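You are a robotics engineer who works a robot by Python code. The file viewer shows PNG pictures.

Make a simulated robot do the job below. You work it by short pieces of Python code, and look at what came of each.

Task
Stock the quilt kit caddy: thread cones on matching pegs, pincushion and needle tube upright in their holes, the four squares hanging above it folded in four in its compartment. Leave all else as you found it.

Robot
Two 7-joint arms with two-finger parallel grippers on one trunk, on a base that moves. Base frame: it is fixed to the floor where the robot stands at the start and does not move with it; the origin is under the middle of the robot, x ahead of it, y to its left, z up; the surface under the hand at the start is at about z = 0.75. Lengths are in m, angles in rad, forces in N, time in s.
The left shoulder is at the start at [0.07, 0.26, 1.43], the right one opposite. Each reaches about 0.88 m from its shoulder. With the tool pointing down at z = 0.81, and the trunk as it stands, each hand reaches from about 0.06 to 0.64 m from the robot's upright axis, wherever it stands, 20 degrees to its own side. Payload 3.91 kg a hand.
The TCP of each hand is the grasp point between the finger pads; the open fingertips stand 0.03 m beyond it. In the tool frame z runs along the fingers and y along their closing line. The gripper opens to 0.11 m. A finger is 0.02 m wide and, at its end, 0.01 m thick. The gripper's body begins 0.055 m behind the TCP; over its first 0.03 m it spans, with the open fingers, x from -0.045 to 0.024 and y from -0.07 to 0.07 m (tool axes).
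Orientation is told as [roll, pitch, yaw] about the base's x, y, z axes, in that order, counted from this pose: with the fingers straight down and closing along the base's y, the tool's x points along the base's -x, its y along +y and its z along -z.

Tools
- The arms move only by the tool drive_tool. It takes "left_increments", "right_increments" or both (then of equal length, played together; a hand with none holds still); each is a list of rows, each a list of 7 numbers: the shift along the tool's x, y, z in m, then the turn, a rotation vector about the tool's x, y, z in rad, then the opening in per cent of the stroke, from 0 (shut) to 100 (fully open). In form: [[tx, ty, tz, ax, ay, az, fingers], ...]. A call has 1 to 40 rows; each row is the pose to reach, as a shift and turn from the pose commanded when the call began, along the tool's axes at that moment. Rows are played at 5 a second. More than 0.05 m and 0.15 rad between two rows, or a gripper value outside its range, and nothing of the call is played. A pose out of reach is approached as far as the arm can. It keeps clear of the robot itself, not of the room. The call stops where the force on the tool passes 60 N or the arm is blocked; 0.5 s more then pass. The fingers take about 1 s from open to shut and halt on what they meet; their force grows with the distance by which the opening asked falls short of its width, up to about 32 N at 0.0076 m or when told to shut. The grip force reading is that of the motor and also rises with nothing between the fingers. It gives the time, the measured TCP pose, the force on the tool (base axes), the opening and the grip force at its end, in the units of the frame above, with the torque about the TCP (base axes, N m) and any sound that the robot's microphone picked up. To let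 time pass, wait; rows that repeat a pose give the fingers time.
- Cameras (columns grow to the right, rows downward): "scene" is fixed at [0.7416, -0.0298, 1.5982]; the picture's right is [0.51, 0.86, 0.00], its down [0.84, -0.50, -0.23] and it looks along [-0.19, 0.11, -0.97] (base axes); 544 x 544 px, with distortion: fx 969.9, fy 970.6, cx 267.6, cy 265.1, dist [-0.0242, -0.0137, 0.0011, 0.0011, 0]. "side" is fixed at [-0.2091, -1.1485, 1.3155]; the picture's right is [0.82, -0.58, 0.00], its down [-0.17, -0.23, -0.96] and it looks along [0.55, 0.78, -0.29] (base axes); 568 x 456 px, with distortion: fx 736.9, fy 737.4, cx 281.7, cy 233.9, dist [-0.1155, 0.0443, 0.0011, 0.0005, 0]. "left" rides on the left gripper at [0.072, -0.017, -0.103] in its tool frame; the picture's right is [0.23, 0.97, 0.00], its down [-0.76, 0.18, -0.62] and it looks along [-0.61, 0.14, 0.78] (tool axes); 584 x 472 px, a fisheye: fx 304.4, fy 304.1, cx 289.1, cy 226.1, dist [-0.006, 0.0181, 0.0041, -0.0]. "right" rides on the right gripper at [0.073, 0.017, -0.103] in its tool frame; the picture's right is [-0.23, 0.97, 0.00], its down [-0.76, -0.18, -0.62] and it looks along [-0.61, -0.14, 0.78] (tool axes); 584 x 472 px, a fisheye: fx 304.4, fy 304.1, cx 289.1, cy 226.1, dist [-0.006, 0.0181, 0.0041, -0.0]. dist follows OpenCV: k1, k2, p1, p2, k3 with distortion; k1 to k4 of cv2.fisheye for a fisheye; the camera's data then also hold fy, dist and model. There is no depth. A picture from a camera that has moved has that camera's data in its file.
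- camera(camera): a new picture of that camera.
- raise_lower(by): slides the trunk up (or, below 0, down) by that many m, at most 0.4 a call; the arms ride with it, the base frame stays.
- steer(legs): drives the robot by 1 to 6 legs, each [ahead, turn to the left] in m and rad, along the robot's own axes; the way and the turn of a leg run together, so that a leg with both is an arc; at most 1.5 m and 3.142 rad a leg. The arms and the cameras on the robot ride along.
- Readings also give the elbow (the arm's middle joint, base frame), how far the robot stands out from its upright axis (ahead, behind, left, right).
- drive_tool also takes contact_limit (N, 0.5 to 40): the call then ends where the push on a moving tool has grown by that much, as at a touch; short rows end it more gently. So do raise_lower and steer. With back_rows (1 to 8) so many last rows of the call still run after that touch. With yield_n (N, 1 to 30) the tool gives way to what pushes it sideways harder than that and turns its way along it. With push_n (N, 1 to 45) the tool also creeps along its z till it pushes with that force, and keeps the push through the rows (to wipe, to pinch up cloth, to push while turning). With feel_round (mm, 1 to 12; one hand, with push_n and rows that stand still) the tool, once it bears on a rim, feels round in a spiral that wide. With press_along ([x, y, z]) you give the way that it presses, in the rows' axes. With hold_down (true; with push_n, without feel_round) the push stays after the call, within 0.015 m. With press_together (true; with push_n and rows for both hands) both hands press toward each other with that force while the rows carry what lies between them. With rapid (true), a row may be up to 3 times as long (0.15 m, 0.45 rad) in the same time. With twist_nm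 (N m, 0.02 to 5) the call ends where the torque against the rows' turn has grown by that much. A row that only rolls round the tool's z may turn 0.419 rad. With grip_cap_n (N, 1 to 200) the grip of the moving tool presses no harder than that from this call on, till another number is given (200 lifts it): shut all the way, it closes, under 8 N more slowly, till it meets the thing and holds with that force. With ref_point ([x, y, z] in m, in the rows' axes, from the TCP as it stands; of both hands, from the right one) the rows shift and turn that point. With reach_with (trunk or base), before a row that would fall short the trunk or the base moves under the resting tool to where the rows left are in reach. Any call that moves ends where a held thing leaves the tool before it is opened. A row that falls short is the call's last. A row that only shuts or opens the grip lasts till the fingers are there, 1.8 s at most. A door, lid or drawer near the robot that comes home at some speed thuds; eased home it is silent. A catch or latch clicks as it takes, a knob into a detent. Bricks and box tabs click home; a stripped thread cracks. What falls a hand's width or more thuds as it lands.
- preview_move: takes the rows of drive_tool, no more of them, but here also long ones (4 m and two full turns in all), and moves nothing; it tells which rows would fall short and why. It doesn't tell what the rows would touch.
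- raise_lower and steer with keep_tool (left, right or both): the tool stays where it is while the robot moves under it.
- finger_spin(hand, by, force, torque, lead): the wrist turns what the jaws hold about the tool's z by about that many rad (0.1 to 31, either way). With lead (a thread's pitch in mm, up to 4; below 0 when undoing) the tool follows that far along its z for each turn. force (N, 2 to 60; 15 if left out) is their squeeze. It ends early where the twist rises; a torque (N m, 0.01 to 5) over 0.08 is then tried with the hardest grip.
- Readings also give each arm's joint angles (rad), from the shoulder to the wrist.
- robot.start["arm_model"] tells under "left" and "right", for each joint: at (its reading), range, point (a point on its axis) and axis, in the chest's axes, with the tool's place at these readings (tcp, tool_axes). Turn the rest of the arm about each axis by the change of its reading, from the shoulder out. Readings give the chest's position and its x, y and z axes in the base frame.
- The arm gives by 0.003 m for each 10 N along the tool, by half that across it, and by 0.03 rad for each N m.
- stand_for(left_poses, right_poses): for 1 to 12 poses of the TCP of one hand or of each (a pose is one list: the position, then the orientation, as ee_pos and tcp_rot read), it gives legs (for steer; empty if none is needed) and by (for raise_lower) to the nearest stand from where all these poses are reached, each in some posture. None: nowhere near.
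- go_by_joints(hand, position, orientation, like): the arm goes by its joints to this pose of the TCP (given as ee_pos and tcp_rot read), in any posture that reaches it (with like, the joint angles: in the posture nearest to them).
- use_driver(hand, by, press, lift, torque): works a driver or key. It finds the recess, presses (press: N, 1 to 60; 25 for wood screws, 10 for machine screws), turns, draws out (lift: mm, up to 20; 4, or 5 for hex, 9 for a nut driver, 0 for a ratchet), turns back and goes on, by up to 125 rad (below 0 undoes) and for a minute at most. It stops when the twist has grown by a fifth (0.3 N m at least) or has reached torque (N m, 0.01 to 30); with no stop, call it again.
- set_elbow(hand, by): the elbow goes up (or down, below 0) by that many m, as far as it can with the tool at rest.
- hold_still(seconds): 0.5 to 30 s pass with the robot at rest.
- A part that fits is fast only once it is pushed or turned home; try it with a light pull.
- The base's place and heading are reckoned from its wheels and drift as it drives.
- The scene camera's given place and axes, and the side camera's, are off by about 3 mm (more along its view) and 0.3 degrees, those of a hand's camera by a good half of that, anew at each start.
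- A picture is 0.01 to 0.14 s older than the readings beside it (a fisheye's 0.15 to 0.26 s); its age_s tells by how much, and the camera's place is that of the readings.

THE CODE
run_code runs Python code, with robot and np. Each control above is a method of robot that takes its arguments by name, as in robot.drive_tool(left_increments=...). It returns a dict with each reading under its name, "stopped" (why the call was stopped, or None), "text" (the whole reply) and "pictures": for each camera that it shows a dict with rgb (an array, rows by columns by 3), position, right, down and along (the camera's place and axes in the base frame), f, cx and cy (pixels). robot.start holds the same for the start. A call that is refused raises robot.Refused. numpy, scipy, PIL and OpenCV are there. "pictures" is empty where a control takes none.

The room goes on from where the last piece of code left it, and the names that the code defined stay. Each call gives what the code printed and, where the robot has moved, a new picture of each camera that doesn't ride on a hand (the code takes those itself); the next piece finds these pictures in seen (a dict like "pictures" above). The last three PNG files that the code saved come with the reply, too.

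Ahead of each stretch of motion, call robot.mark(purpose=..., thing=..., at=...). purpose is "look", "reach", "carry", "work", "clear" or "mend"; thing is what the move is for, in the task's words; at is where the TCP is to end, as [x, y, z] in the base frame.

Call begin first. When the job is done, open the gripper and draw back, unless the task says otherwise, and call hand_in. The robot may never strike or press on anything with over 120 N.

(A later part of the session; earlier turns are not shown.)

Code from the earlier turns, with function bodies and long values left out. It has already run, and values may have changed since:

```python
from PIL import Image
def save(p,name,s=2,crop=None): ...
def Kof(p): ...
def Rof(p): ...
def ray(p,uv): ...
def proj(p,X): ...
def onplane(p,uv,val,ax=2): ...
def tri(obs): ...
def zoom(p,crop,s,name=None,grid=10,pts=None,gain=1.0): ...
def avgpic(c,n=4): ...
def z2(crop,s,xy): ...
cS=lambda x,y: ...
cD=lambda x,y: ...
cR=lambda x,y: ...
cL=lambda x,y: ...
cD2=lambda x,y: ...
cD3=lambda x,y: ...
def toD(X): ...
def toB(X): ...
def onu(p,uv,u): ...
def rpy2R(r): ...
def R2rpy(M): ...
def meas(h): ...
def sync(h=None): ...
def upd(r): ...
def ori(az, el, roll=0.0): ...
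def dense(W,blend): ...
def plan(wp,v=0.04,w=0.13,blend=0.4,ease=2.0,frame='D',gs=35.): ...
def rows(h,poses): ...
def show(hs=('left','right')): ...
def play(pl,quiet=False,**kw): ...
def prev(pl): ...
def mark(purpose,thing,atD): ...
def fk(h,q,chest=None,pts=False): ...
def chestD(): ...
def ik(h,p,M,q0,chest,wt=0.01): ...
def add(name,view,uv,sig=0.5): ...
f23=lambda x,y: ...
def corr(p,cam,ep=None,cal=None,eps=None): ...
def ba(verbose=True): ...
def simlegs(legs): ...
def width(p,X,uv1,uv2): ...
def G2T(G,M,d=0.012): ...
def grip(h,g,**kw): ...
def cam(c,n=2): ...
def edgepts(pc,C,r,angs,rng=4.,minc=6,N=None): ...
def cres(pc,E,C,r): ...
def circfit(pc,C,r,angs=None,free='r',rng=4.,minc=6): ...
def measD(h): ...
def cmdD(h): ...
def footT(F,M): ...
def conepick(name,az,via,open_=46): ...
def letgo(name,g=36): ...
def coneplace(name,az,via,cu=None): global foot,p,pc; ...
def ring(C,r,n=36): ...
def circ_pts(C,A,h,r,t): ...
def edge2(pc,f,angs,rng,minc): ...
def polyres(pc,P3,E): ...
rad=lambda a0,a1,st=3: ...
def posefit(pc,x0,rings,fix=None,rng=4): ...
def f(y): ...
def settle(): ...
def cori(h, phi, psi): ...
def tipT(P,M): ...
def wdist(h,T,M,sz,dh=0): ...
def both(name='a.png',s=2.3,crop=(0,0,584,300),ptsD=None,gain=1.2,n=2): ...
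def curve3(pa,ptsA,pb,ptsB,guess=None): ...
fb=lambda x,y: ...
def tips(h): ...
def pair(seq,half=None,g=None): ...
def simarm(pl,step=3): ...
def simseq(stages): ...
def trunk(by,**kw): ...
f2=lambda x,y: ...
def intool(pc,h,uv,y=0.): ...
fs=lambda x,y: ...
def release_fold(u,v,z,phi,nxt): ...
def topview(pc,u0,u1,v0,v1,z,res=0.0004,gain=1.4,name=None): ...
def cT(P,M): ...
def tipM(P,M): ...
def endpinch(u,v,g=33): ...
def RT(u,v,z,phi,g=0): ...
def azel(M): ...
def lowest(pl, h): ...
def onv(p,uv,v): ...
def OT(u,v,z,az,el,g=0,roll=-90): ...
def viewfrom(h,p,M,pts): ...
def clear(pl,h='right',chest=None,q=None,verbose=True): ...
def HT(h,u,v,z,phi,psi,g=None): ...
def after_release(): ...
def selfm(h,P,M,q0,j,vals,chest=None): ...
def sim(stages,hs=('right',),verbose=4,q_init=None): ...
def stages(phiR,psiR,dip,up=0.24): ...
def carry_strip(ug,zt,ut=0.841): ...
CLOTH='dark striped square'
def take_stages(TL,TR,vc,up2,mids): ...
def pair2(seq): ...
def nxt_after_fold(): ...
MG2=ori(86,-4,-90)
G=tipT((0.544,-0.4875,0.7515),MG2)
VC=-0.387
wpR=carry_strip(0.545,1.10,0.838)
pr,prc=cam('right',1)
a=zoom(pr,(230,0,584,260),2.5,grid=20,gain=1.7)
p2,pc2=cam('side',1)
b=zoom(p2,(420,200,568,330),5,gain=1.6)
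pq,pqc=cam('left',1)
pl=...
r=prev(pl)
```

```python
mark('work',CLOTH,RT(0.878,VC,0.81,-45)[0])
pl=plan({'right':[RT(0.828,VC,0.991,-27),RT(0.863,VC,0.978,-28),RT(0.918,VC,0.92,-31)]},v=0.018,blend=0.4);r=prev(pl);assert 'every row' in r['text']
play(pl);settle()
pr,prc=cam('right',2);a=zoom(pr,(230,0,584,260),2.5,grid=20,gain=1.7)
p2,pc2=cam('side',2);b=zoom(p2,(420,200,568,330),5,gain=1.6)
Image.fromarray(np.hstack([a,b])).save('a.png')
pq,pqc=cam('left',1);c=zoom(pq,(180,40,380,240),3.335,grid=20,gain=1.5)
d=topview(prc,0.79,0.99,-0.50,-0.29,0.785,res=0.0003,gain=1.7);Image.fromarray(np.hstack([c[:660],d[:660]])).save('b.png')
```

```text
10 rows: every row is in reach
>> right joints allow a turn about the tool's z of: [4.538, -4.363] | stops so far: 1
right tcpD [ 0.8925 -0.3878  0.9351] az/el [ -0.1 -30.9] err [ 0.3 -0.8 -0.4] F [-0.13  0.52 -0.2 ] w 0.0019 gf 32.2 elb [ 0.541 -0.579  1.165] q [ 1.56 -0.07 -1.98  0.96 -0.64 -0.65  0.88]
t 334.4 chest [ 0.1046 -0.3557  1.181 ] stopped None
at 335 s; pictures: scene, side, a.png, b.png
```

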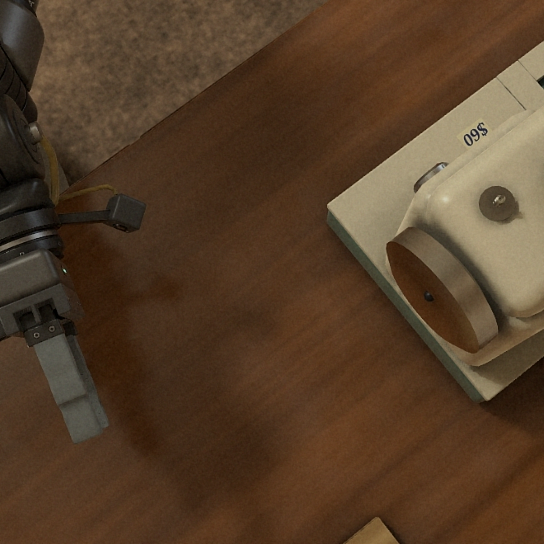

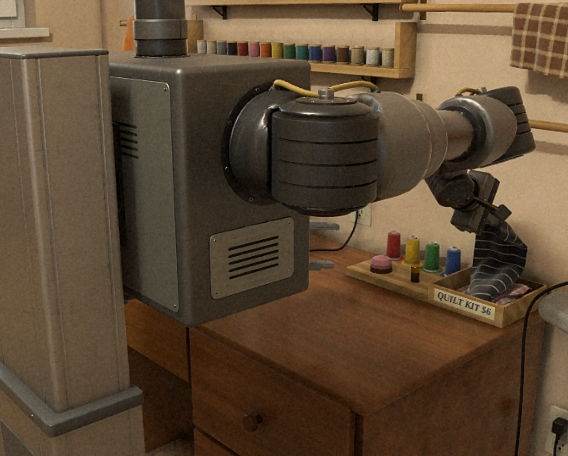

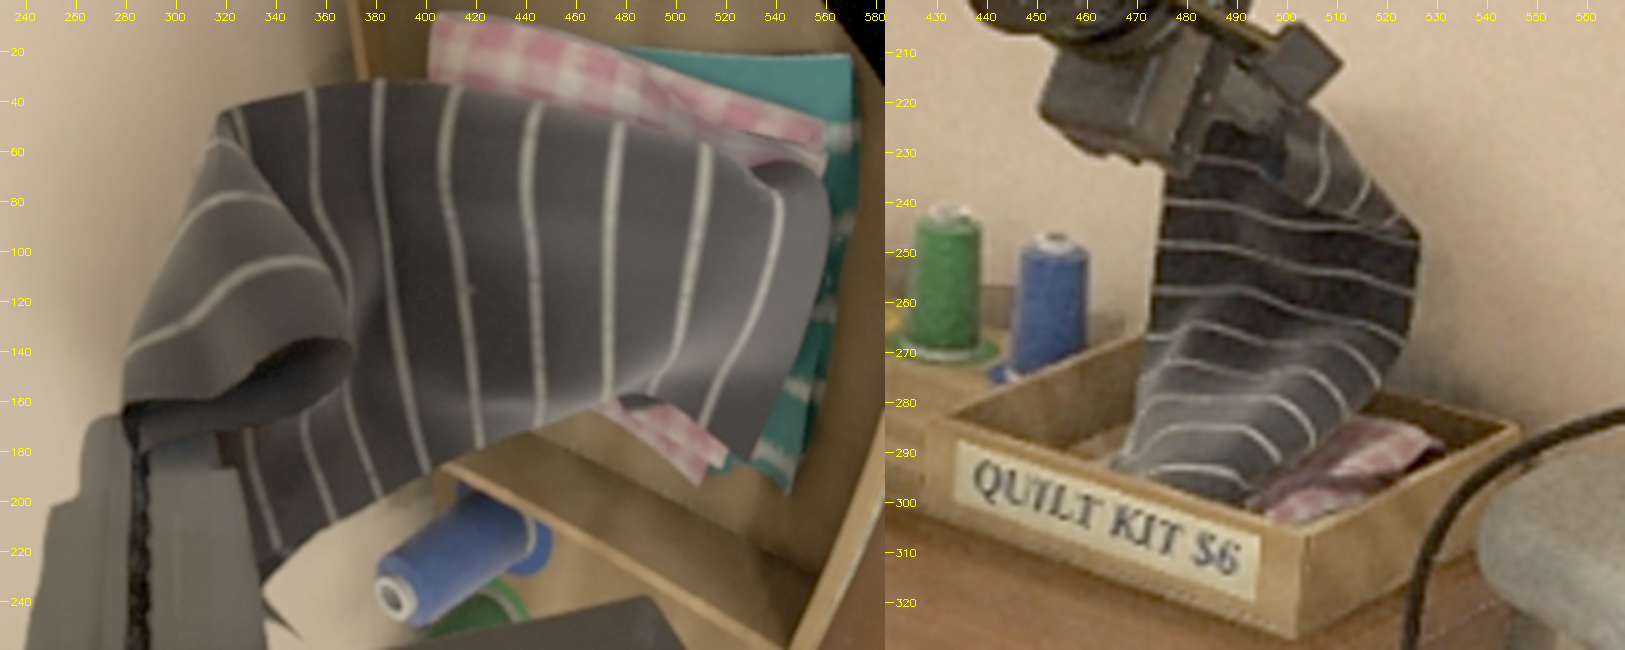

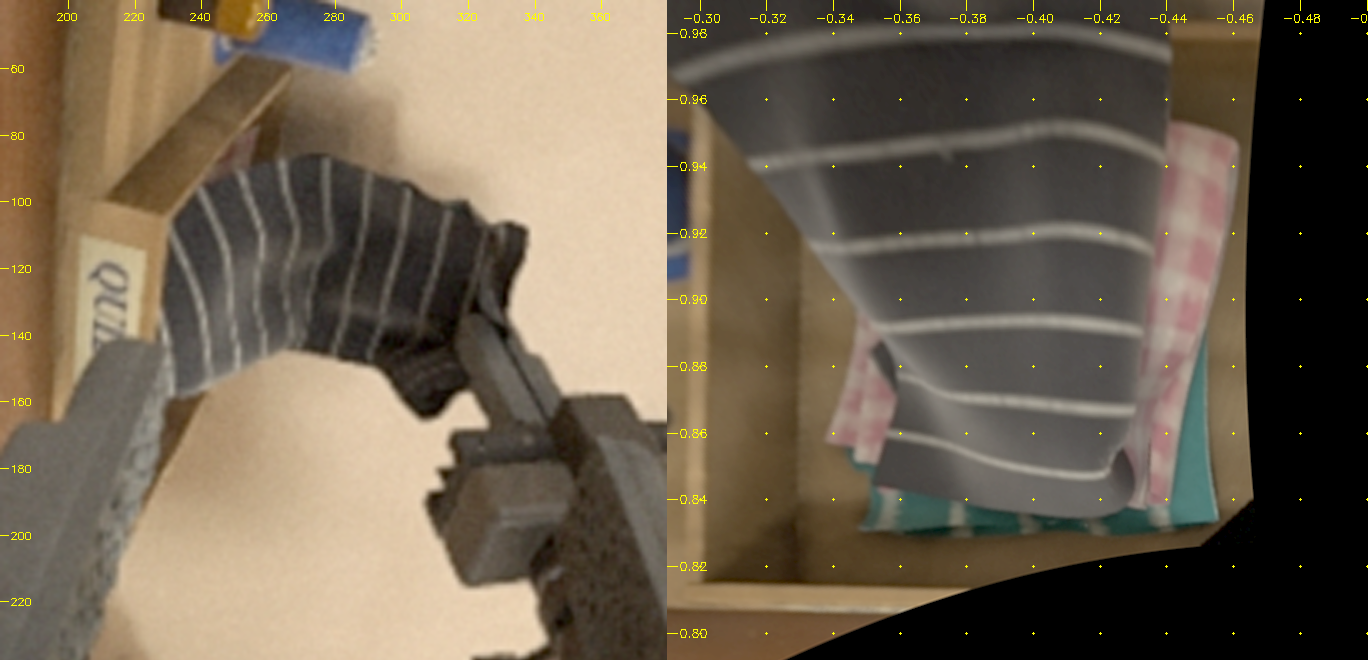

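```python
pl=plan({'right':[RT(0.94,VC,0.89,-33),RT(0.944,VC,0.865,-36)]},v=0.018,blend=0.4);r=prev(pl);assert 'every row' in r['text']
play(pl);settle()
def lookc(z=0.785):
    global pr,prc,p2,pc2,pq,pqc
    pr,prc=cam('right',2);a=zoom(pr,(180,0,584,260),2.5,grid=20,gain=1.7)
    p2,pc2=cam('side',2);b=zoom(p2,(420,200,568,330),5,gain=1.6)
    Image.fromarray(np.hstack([a,b])).save('a.png')
    pq,pqc=cam('left',1);c=zoom(pq,(180,40,380,240),3.335,grid=20,gain=1.5)
    d=topview(prc,0.79,0.99,-0.50,-0.29,z,res=0.0003,gain=1.7);Image.fromarray(np.hstack([c[:660],d[:660]])).save('b.png')
lookc()
```

```text
6 rows: every row is in reach
>> right joints allow a turn about the tool's z of: [4.363, -4.189] | stops so far: 1
right tcpD [ 0.9194 -0.3875  0.883 ] az/el [  0.  -35.9] err [-0.3 -0.5  0.4] F [-0.06  0.31  0.1 ] w 0.0019 gf 32.1 elb [ 0.527 -0.528  1.116] q [ 1.43 -0.21 -1.99  0.52 -0.56 -0.4   0.71]
t 336.5 chest [ 0.1047 -0.3558  1.1811] stopped None
at 337 s; pictures: scene, side, a.png, b.png
```

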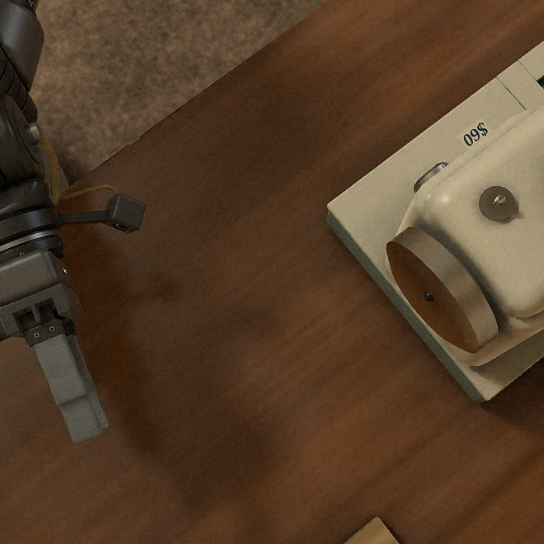

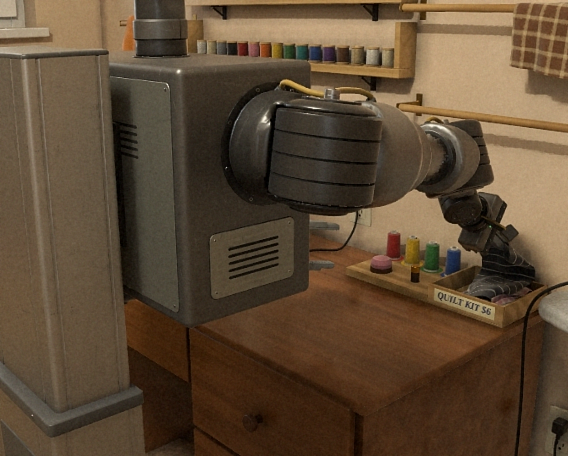

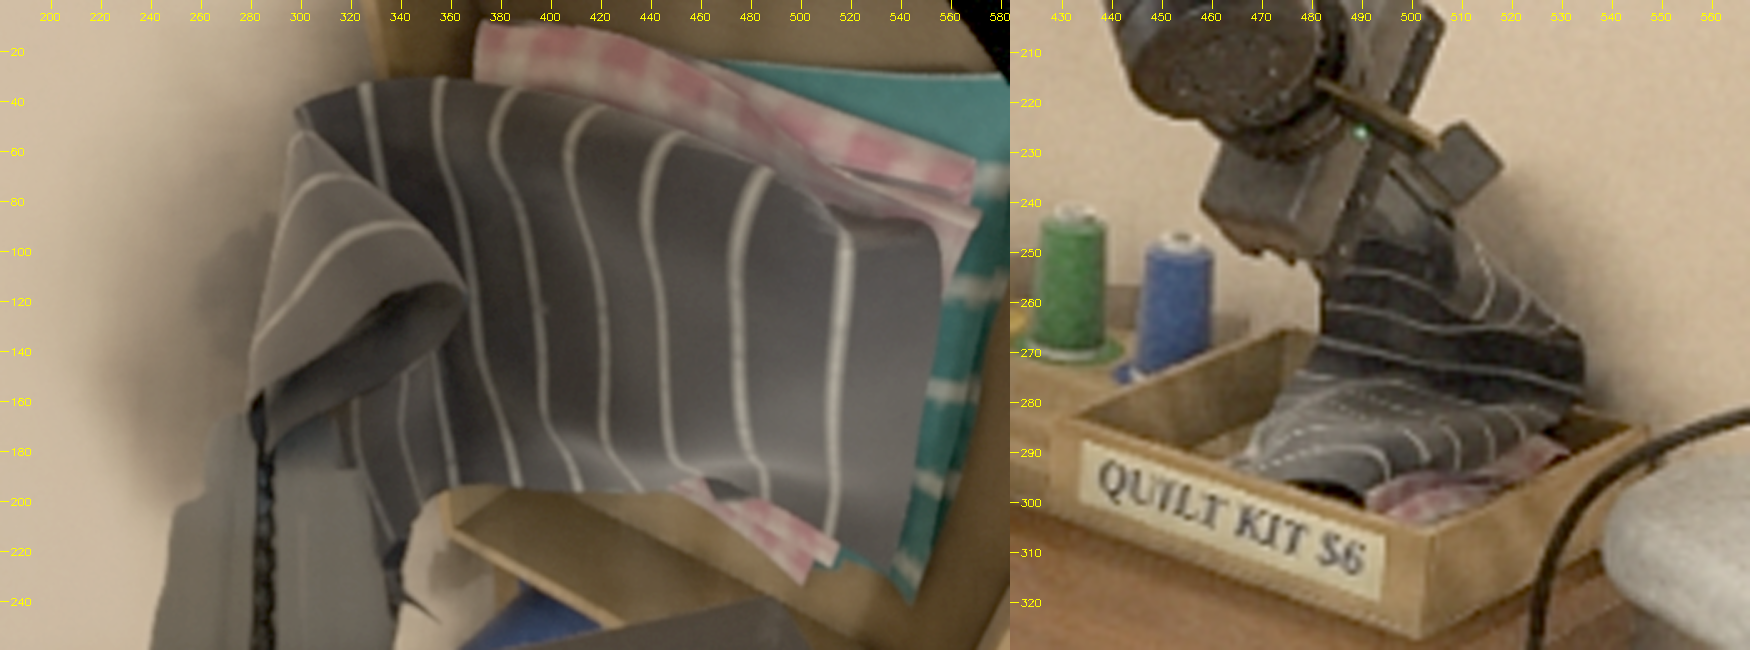

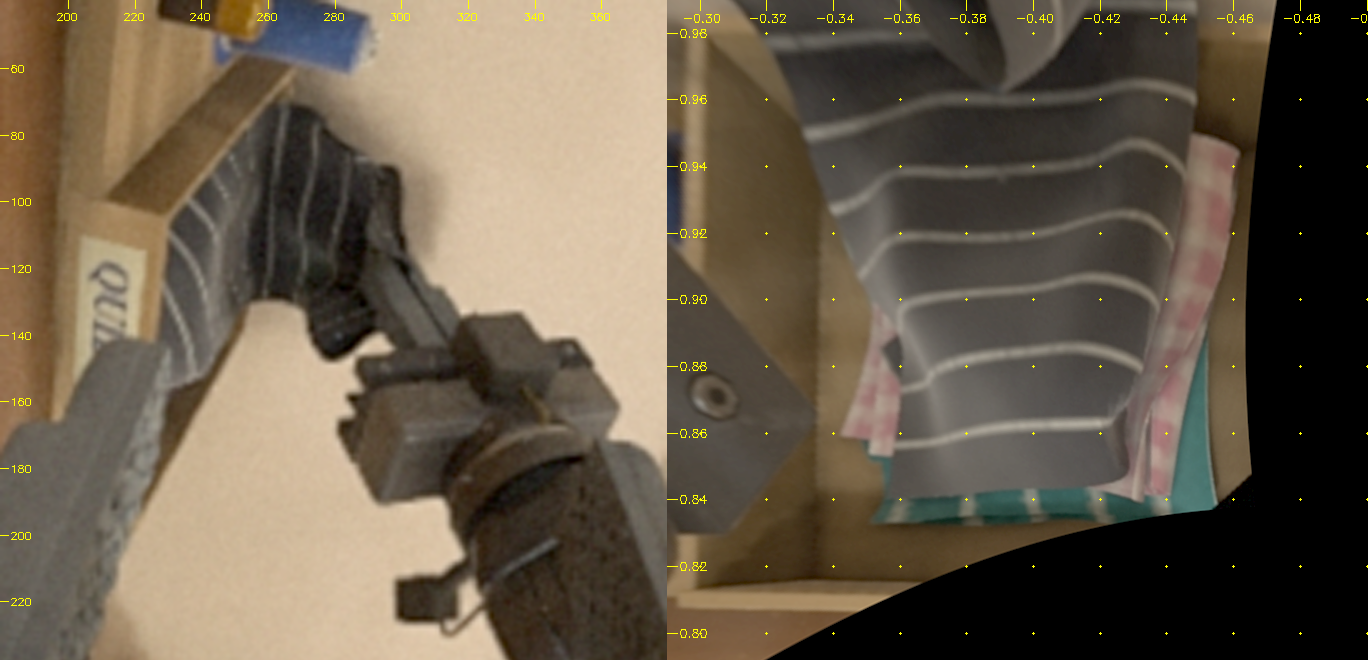

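```python
mark('mend',CLOTH,RT(0.775,VC,0.98,-27)[0])
pl=plan({'right':[RT(0.915,VC,0.93,-31),RT(0.865,VC,1.0,-27),RT(0.835,VC,1.025,-27),RT(0.785,VC,1.02,-27),RT(0.775,VC,0.98,-27)]},v=0.025,blend=0.45);r=prev(pl);assert 'every row' in r['text']
play(pl);settle()
lookc()
```

```text
14 rows: every row is in reach
>> right joints allow a turn about the tool's z of: [1.396, -2.443] | stops so far: 1
right tcpD [ 0.7482 -0.3883  0.9933] az/el [  0.1 -27. ] err [ 0.1 -1.3 -0.3] F [ 0.01  0.1  -0.3 ] w 0.0019 gf 32.4 elb [ 0.537 -0.594  1.247] q [ 1.78 -0.03 -1.98  1.68 -1.26 -0.92  1.71]
t 340.2 chest [ 0.1044 -0.3557  1.1791] stopped None
at 341 s; pictures: scene, side, a.png, b.png
```

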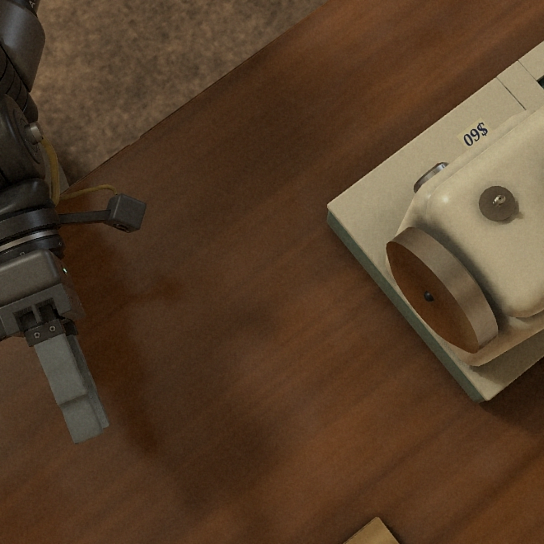

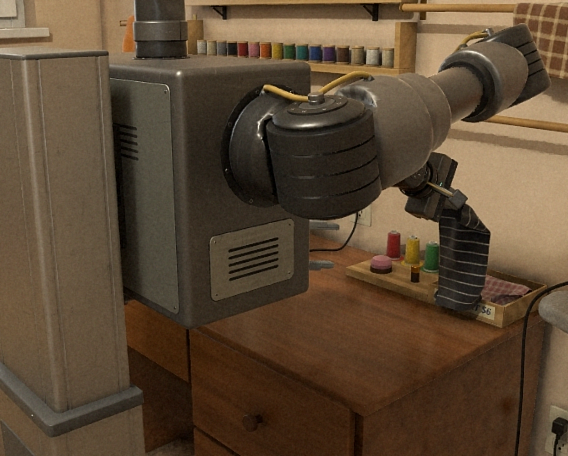

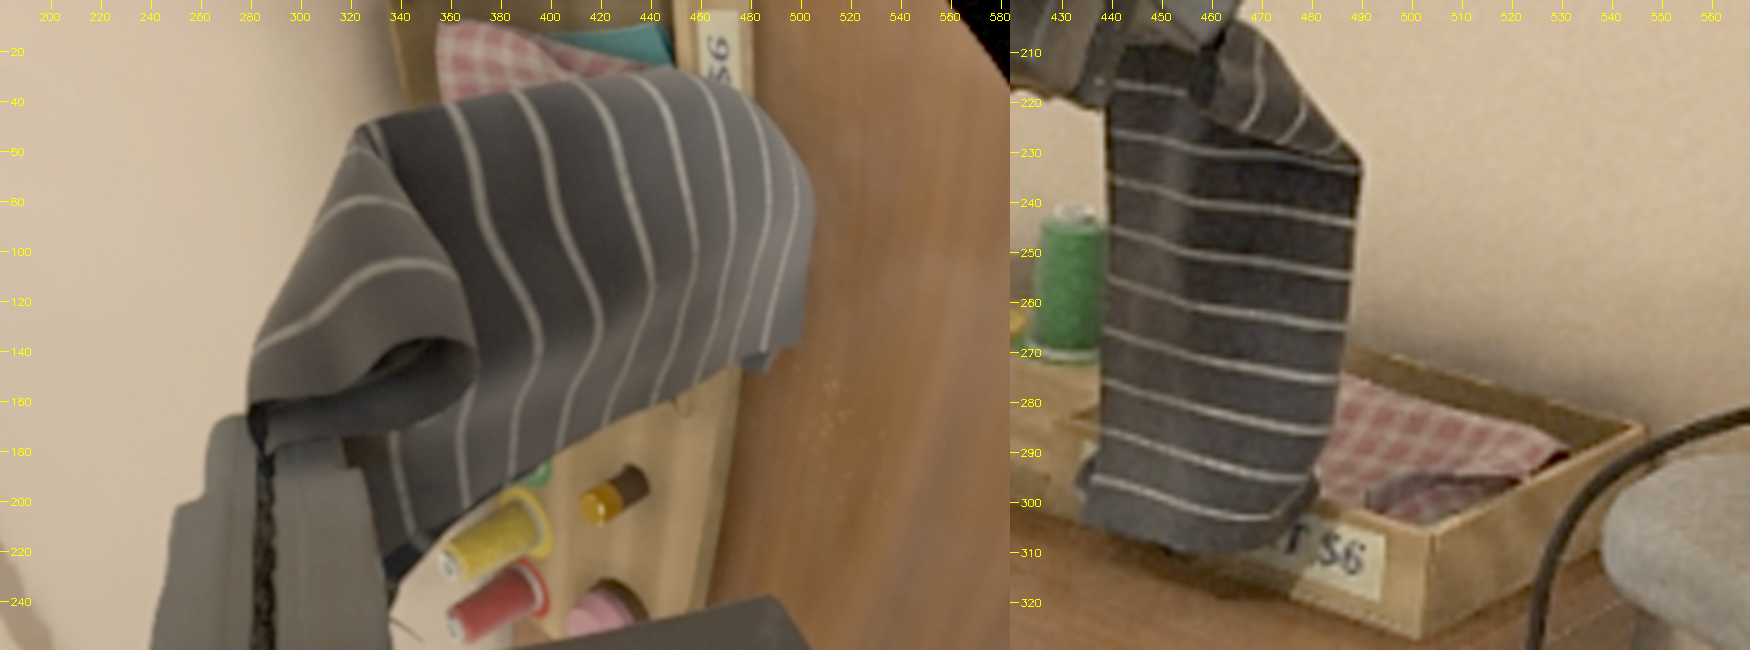

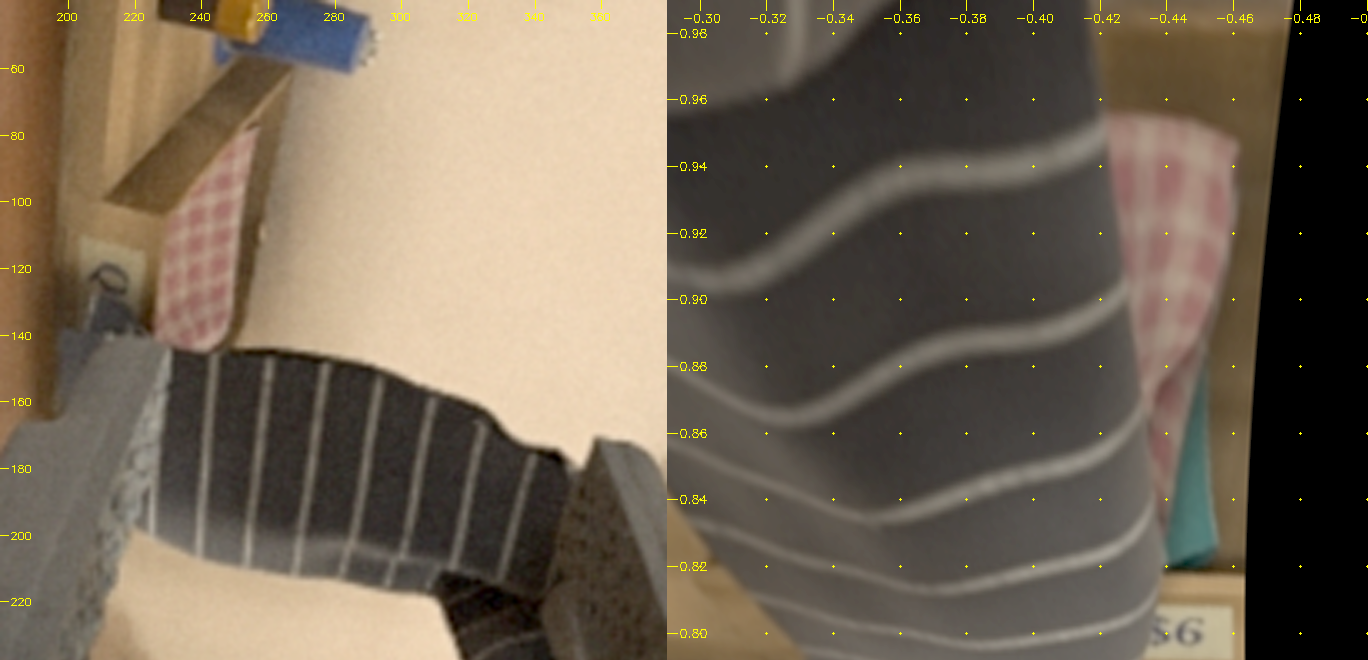

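```python
mark('work',CLOTH,RT(0.878,VC,0.81,-45)[0])
pl=plan({'right':[RT(0.86,VC,0.942,-29),RT(0.945,VC,0.912,-31)]},v=0.02,blend=0.45);r=prev(pl);assert 'every row' in r['text']
play(pl);settle()
lookc(0.795)
```

```text
12 rows: every row is in reach
>> right joints allow a turn about the tool's z of: [4.538, -4.189] | stops so far: 1
right tcpD [ 0.9193 -0.3881  0.9276] az/el [  0.3 -30.9] err [ 0.2 -1.1  0.1] F [-0.07  0.21 -0.1 ] w 0.0019 gf 32.1 elb [ 0.536 -0.546  1.158] q [ 1.57 -0.16 -2.13  0.75 -0.57 -0.46  0.94]
t 344.1 chest [ 0.1047 -0.3559  1.1765] stopped None
at 345 s; pictures: scene, side, a.png, b.png
```

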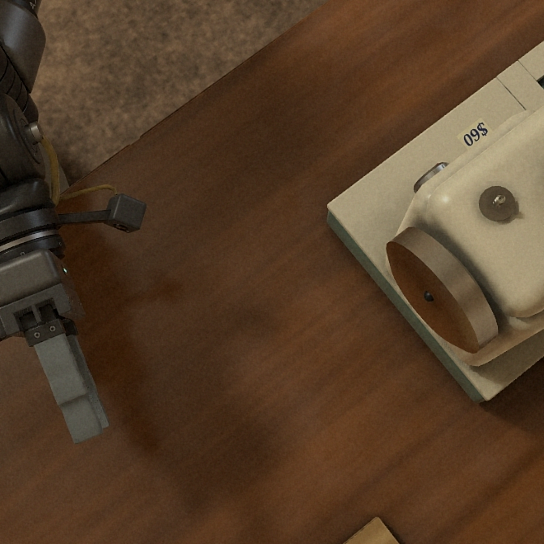

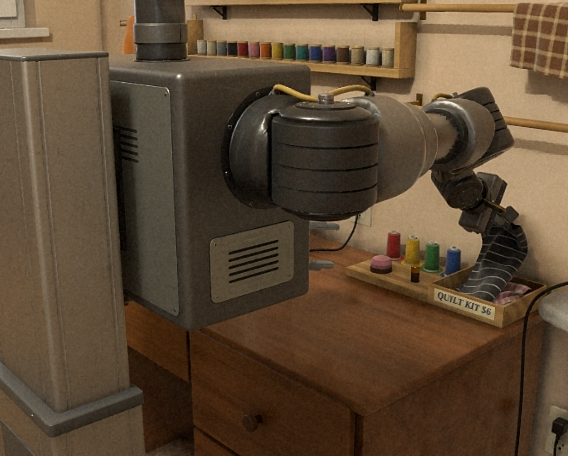

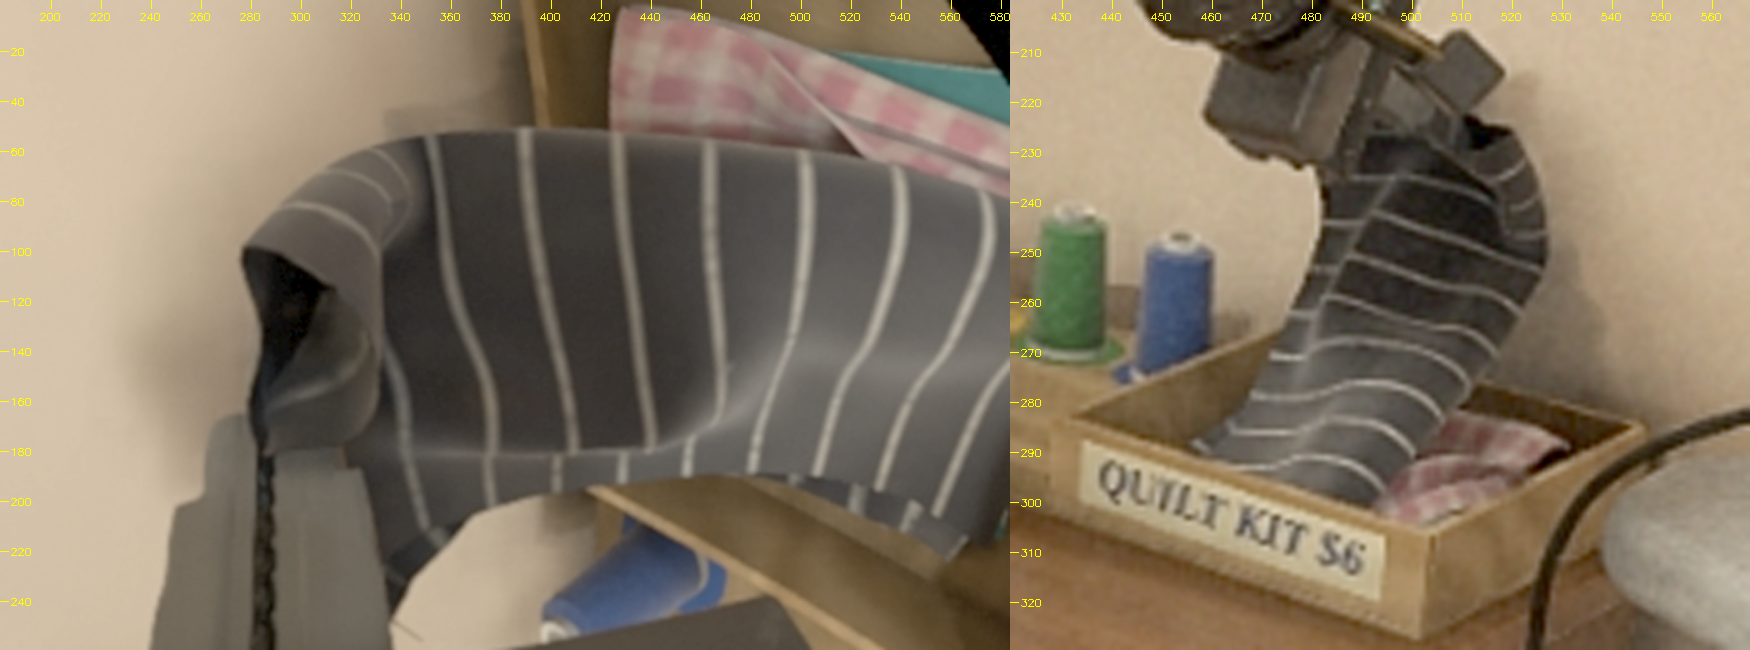

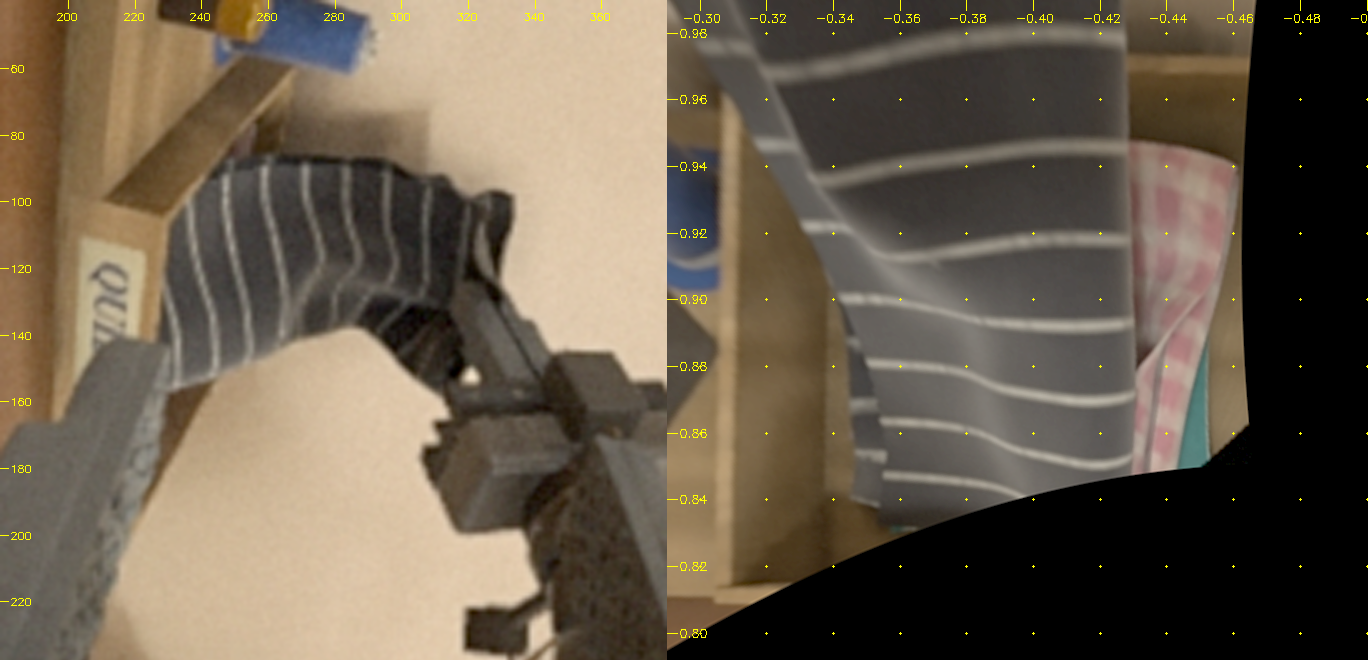

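```python
pl=plan({'right':[RT(0.944,VC,0.872,-35),RT(0.905,VC,0.84,-41),RT(0.864,VC,0.815,-44)]},v=0.018,blend=0.45);r=prev(pl);assert 'every row' in r['text']
play(pl);settle()
lookc(0.795)
```

```text
10 rows: every row is in reach
>> right joints allow a turn about the tool's z of: [4.538, -4.363] | stops so far: 1
right tcpD [ 0.8424 -0.3884  0.8359] az/el [  0.1 -44. ] err [ 0.2 -1.4  0.1] F [-0.09  0.11 -0.1 ] w 0.0019 gf 32.1 elb [ 0.537 -0.571  1.13 ] q [ 1.48 -0.09 -2.05  0.96 -0.73 -0.52  1.  ]
t 347.2 chest [ 0.1047 -0.356   1.1765] stopped None
at 348 s; pictures: scene, side, a.png, b.png
```

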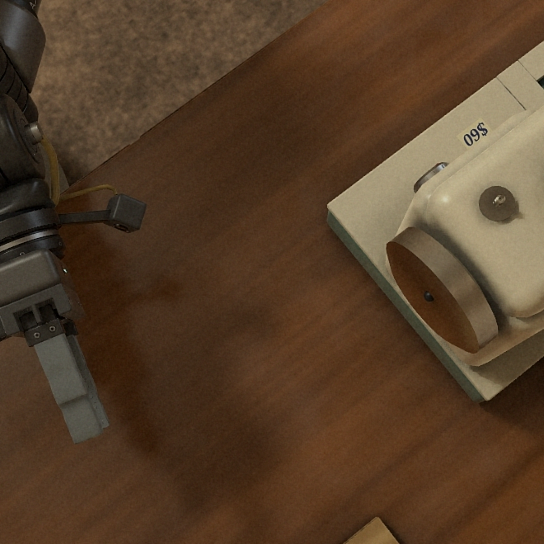

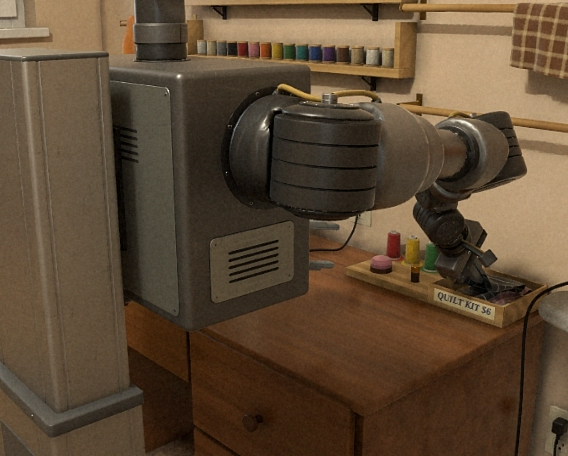

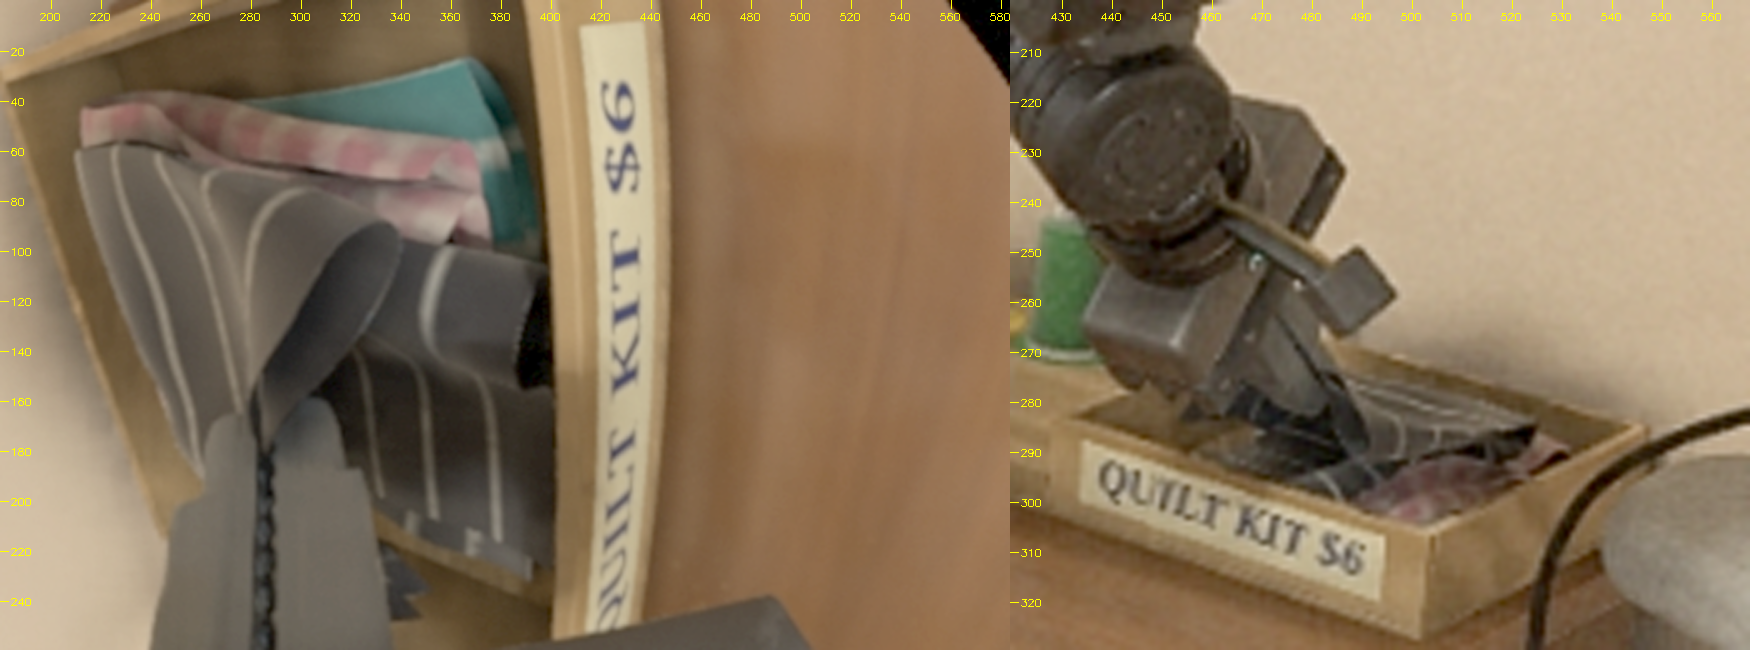

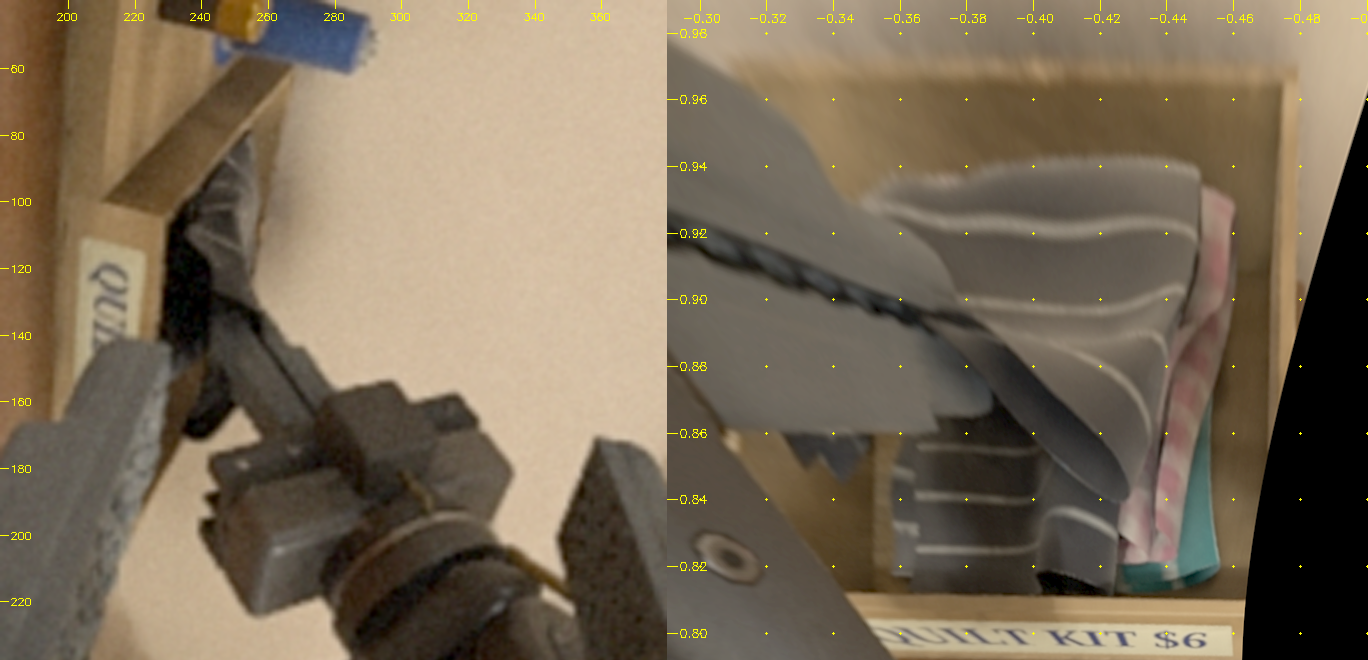

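```python
mark('clear',CLOTH,RT(0.81,-0.40,0.90,-34)[0])
play(plan({'right':[RT(0.859,VC,0.809,-44,0),RT(0.857,VC,0.811,-44,12)]},v=0.008,ease=0,gs=6.,blend=0.0),quiet=True)
pl=plan({'right':[RT(0.835,VC,0.829,-44,13),RT(0.815,-0.40,0.905,-34,25)]},v=0.03,blend=0.3);r=prev(pl);assert 'every row' in r['text']
play(pl);settle()
lookc(0.795)
```

```text
>> right joints allow a turn about the tool's z of: [4.538, -4.363] | stops so far: 1
6 rows: every row is in reach
>> right joints allow a turn about the tool's z of: [4.887, -4.712] | stops so far: 1
right tcpD [ 0.7901 -0.4009  0.9218] az/el [ -0.1 -33.8] err [ 0.  -0.9  0. ] F [-0.06  0.31  0.1 ] w 0.0258 gf 0.0 elb [ 0.543 -0.624  1.181] q [ 1.61  0.05 -1.94  1.46 -0.96 -0.88  1.27]
t 350.4 chest [ 0.1047 -0.3558  1.1765] stopped None
at 351 s; pictures: scene, side, a.png, b.png
```

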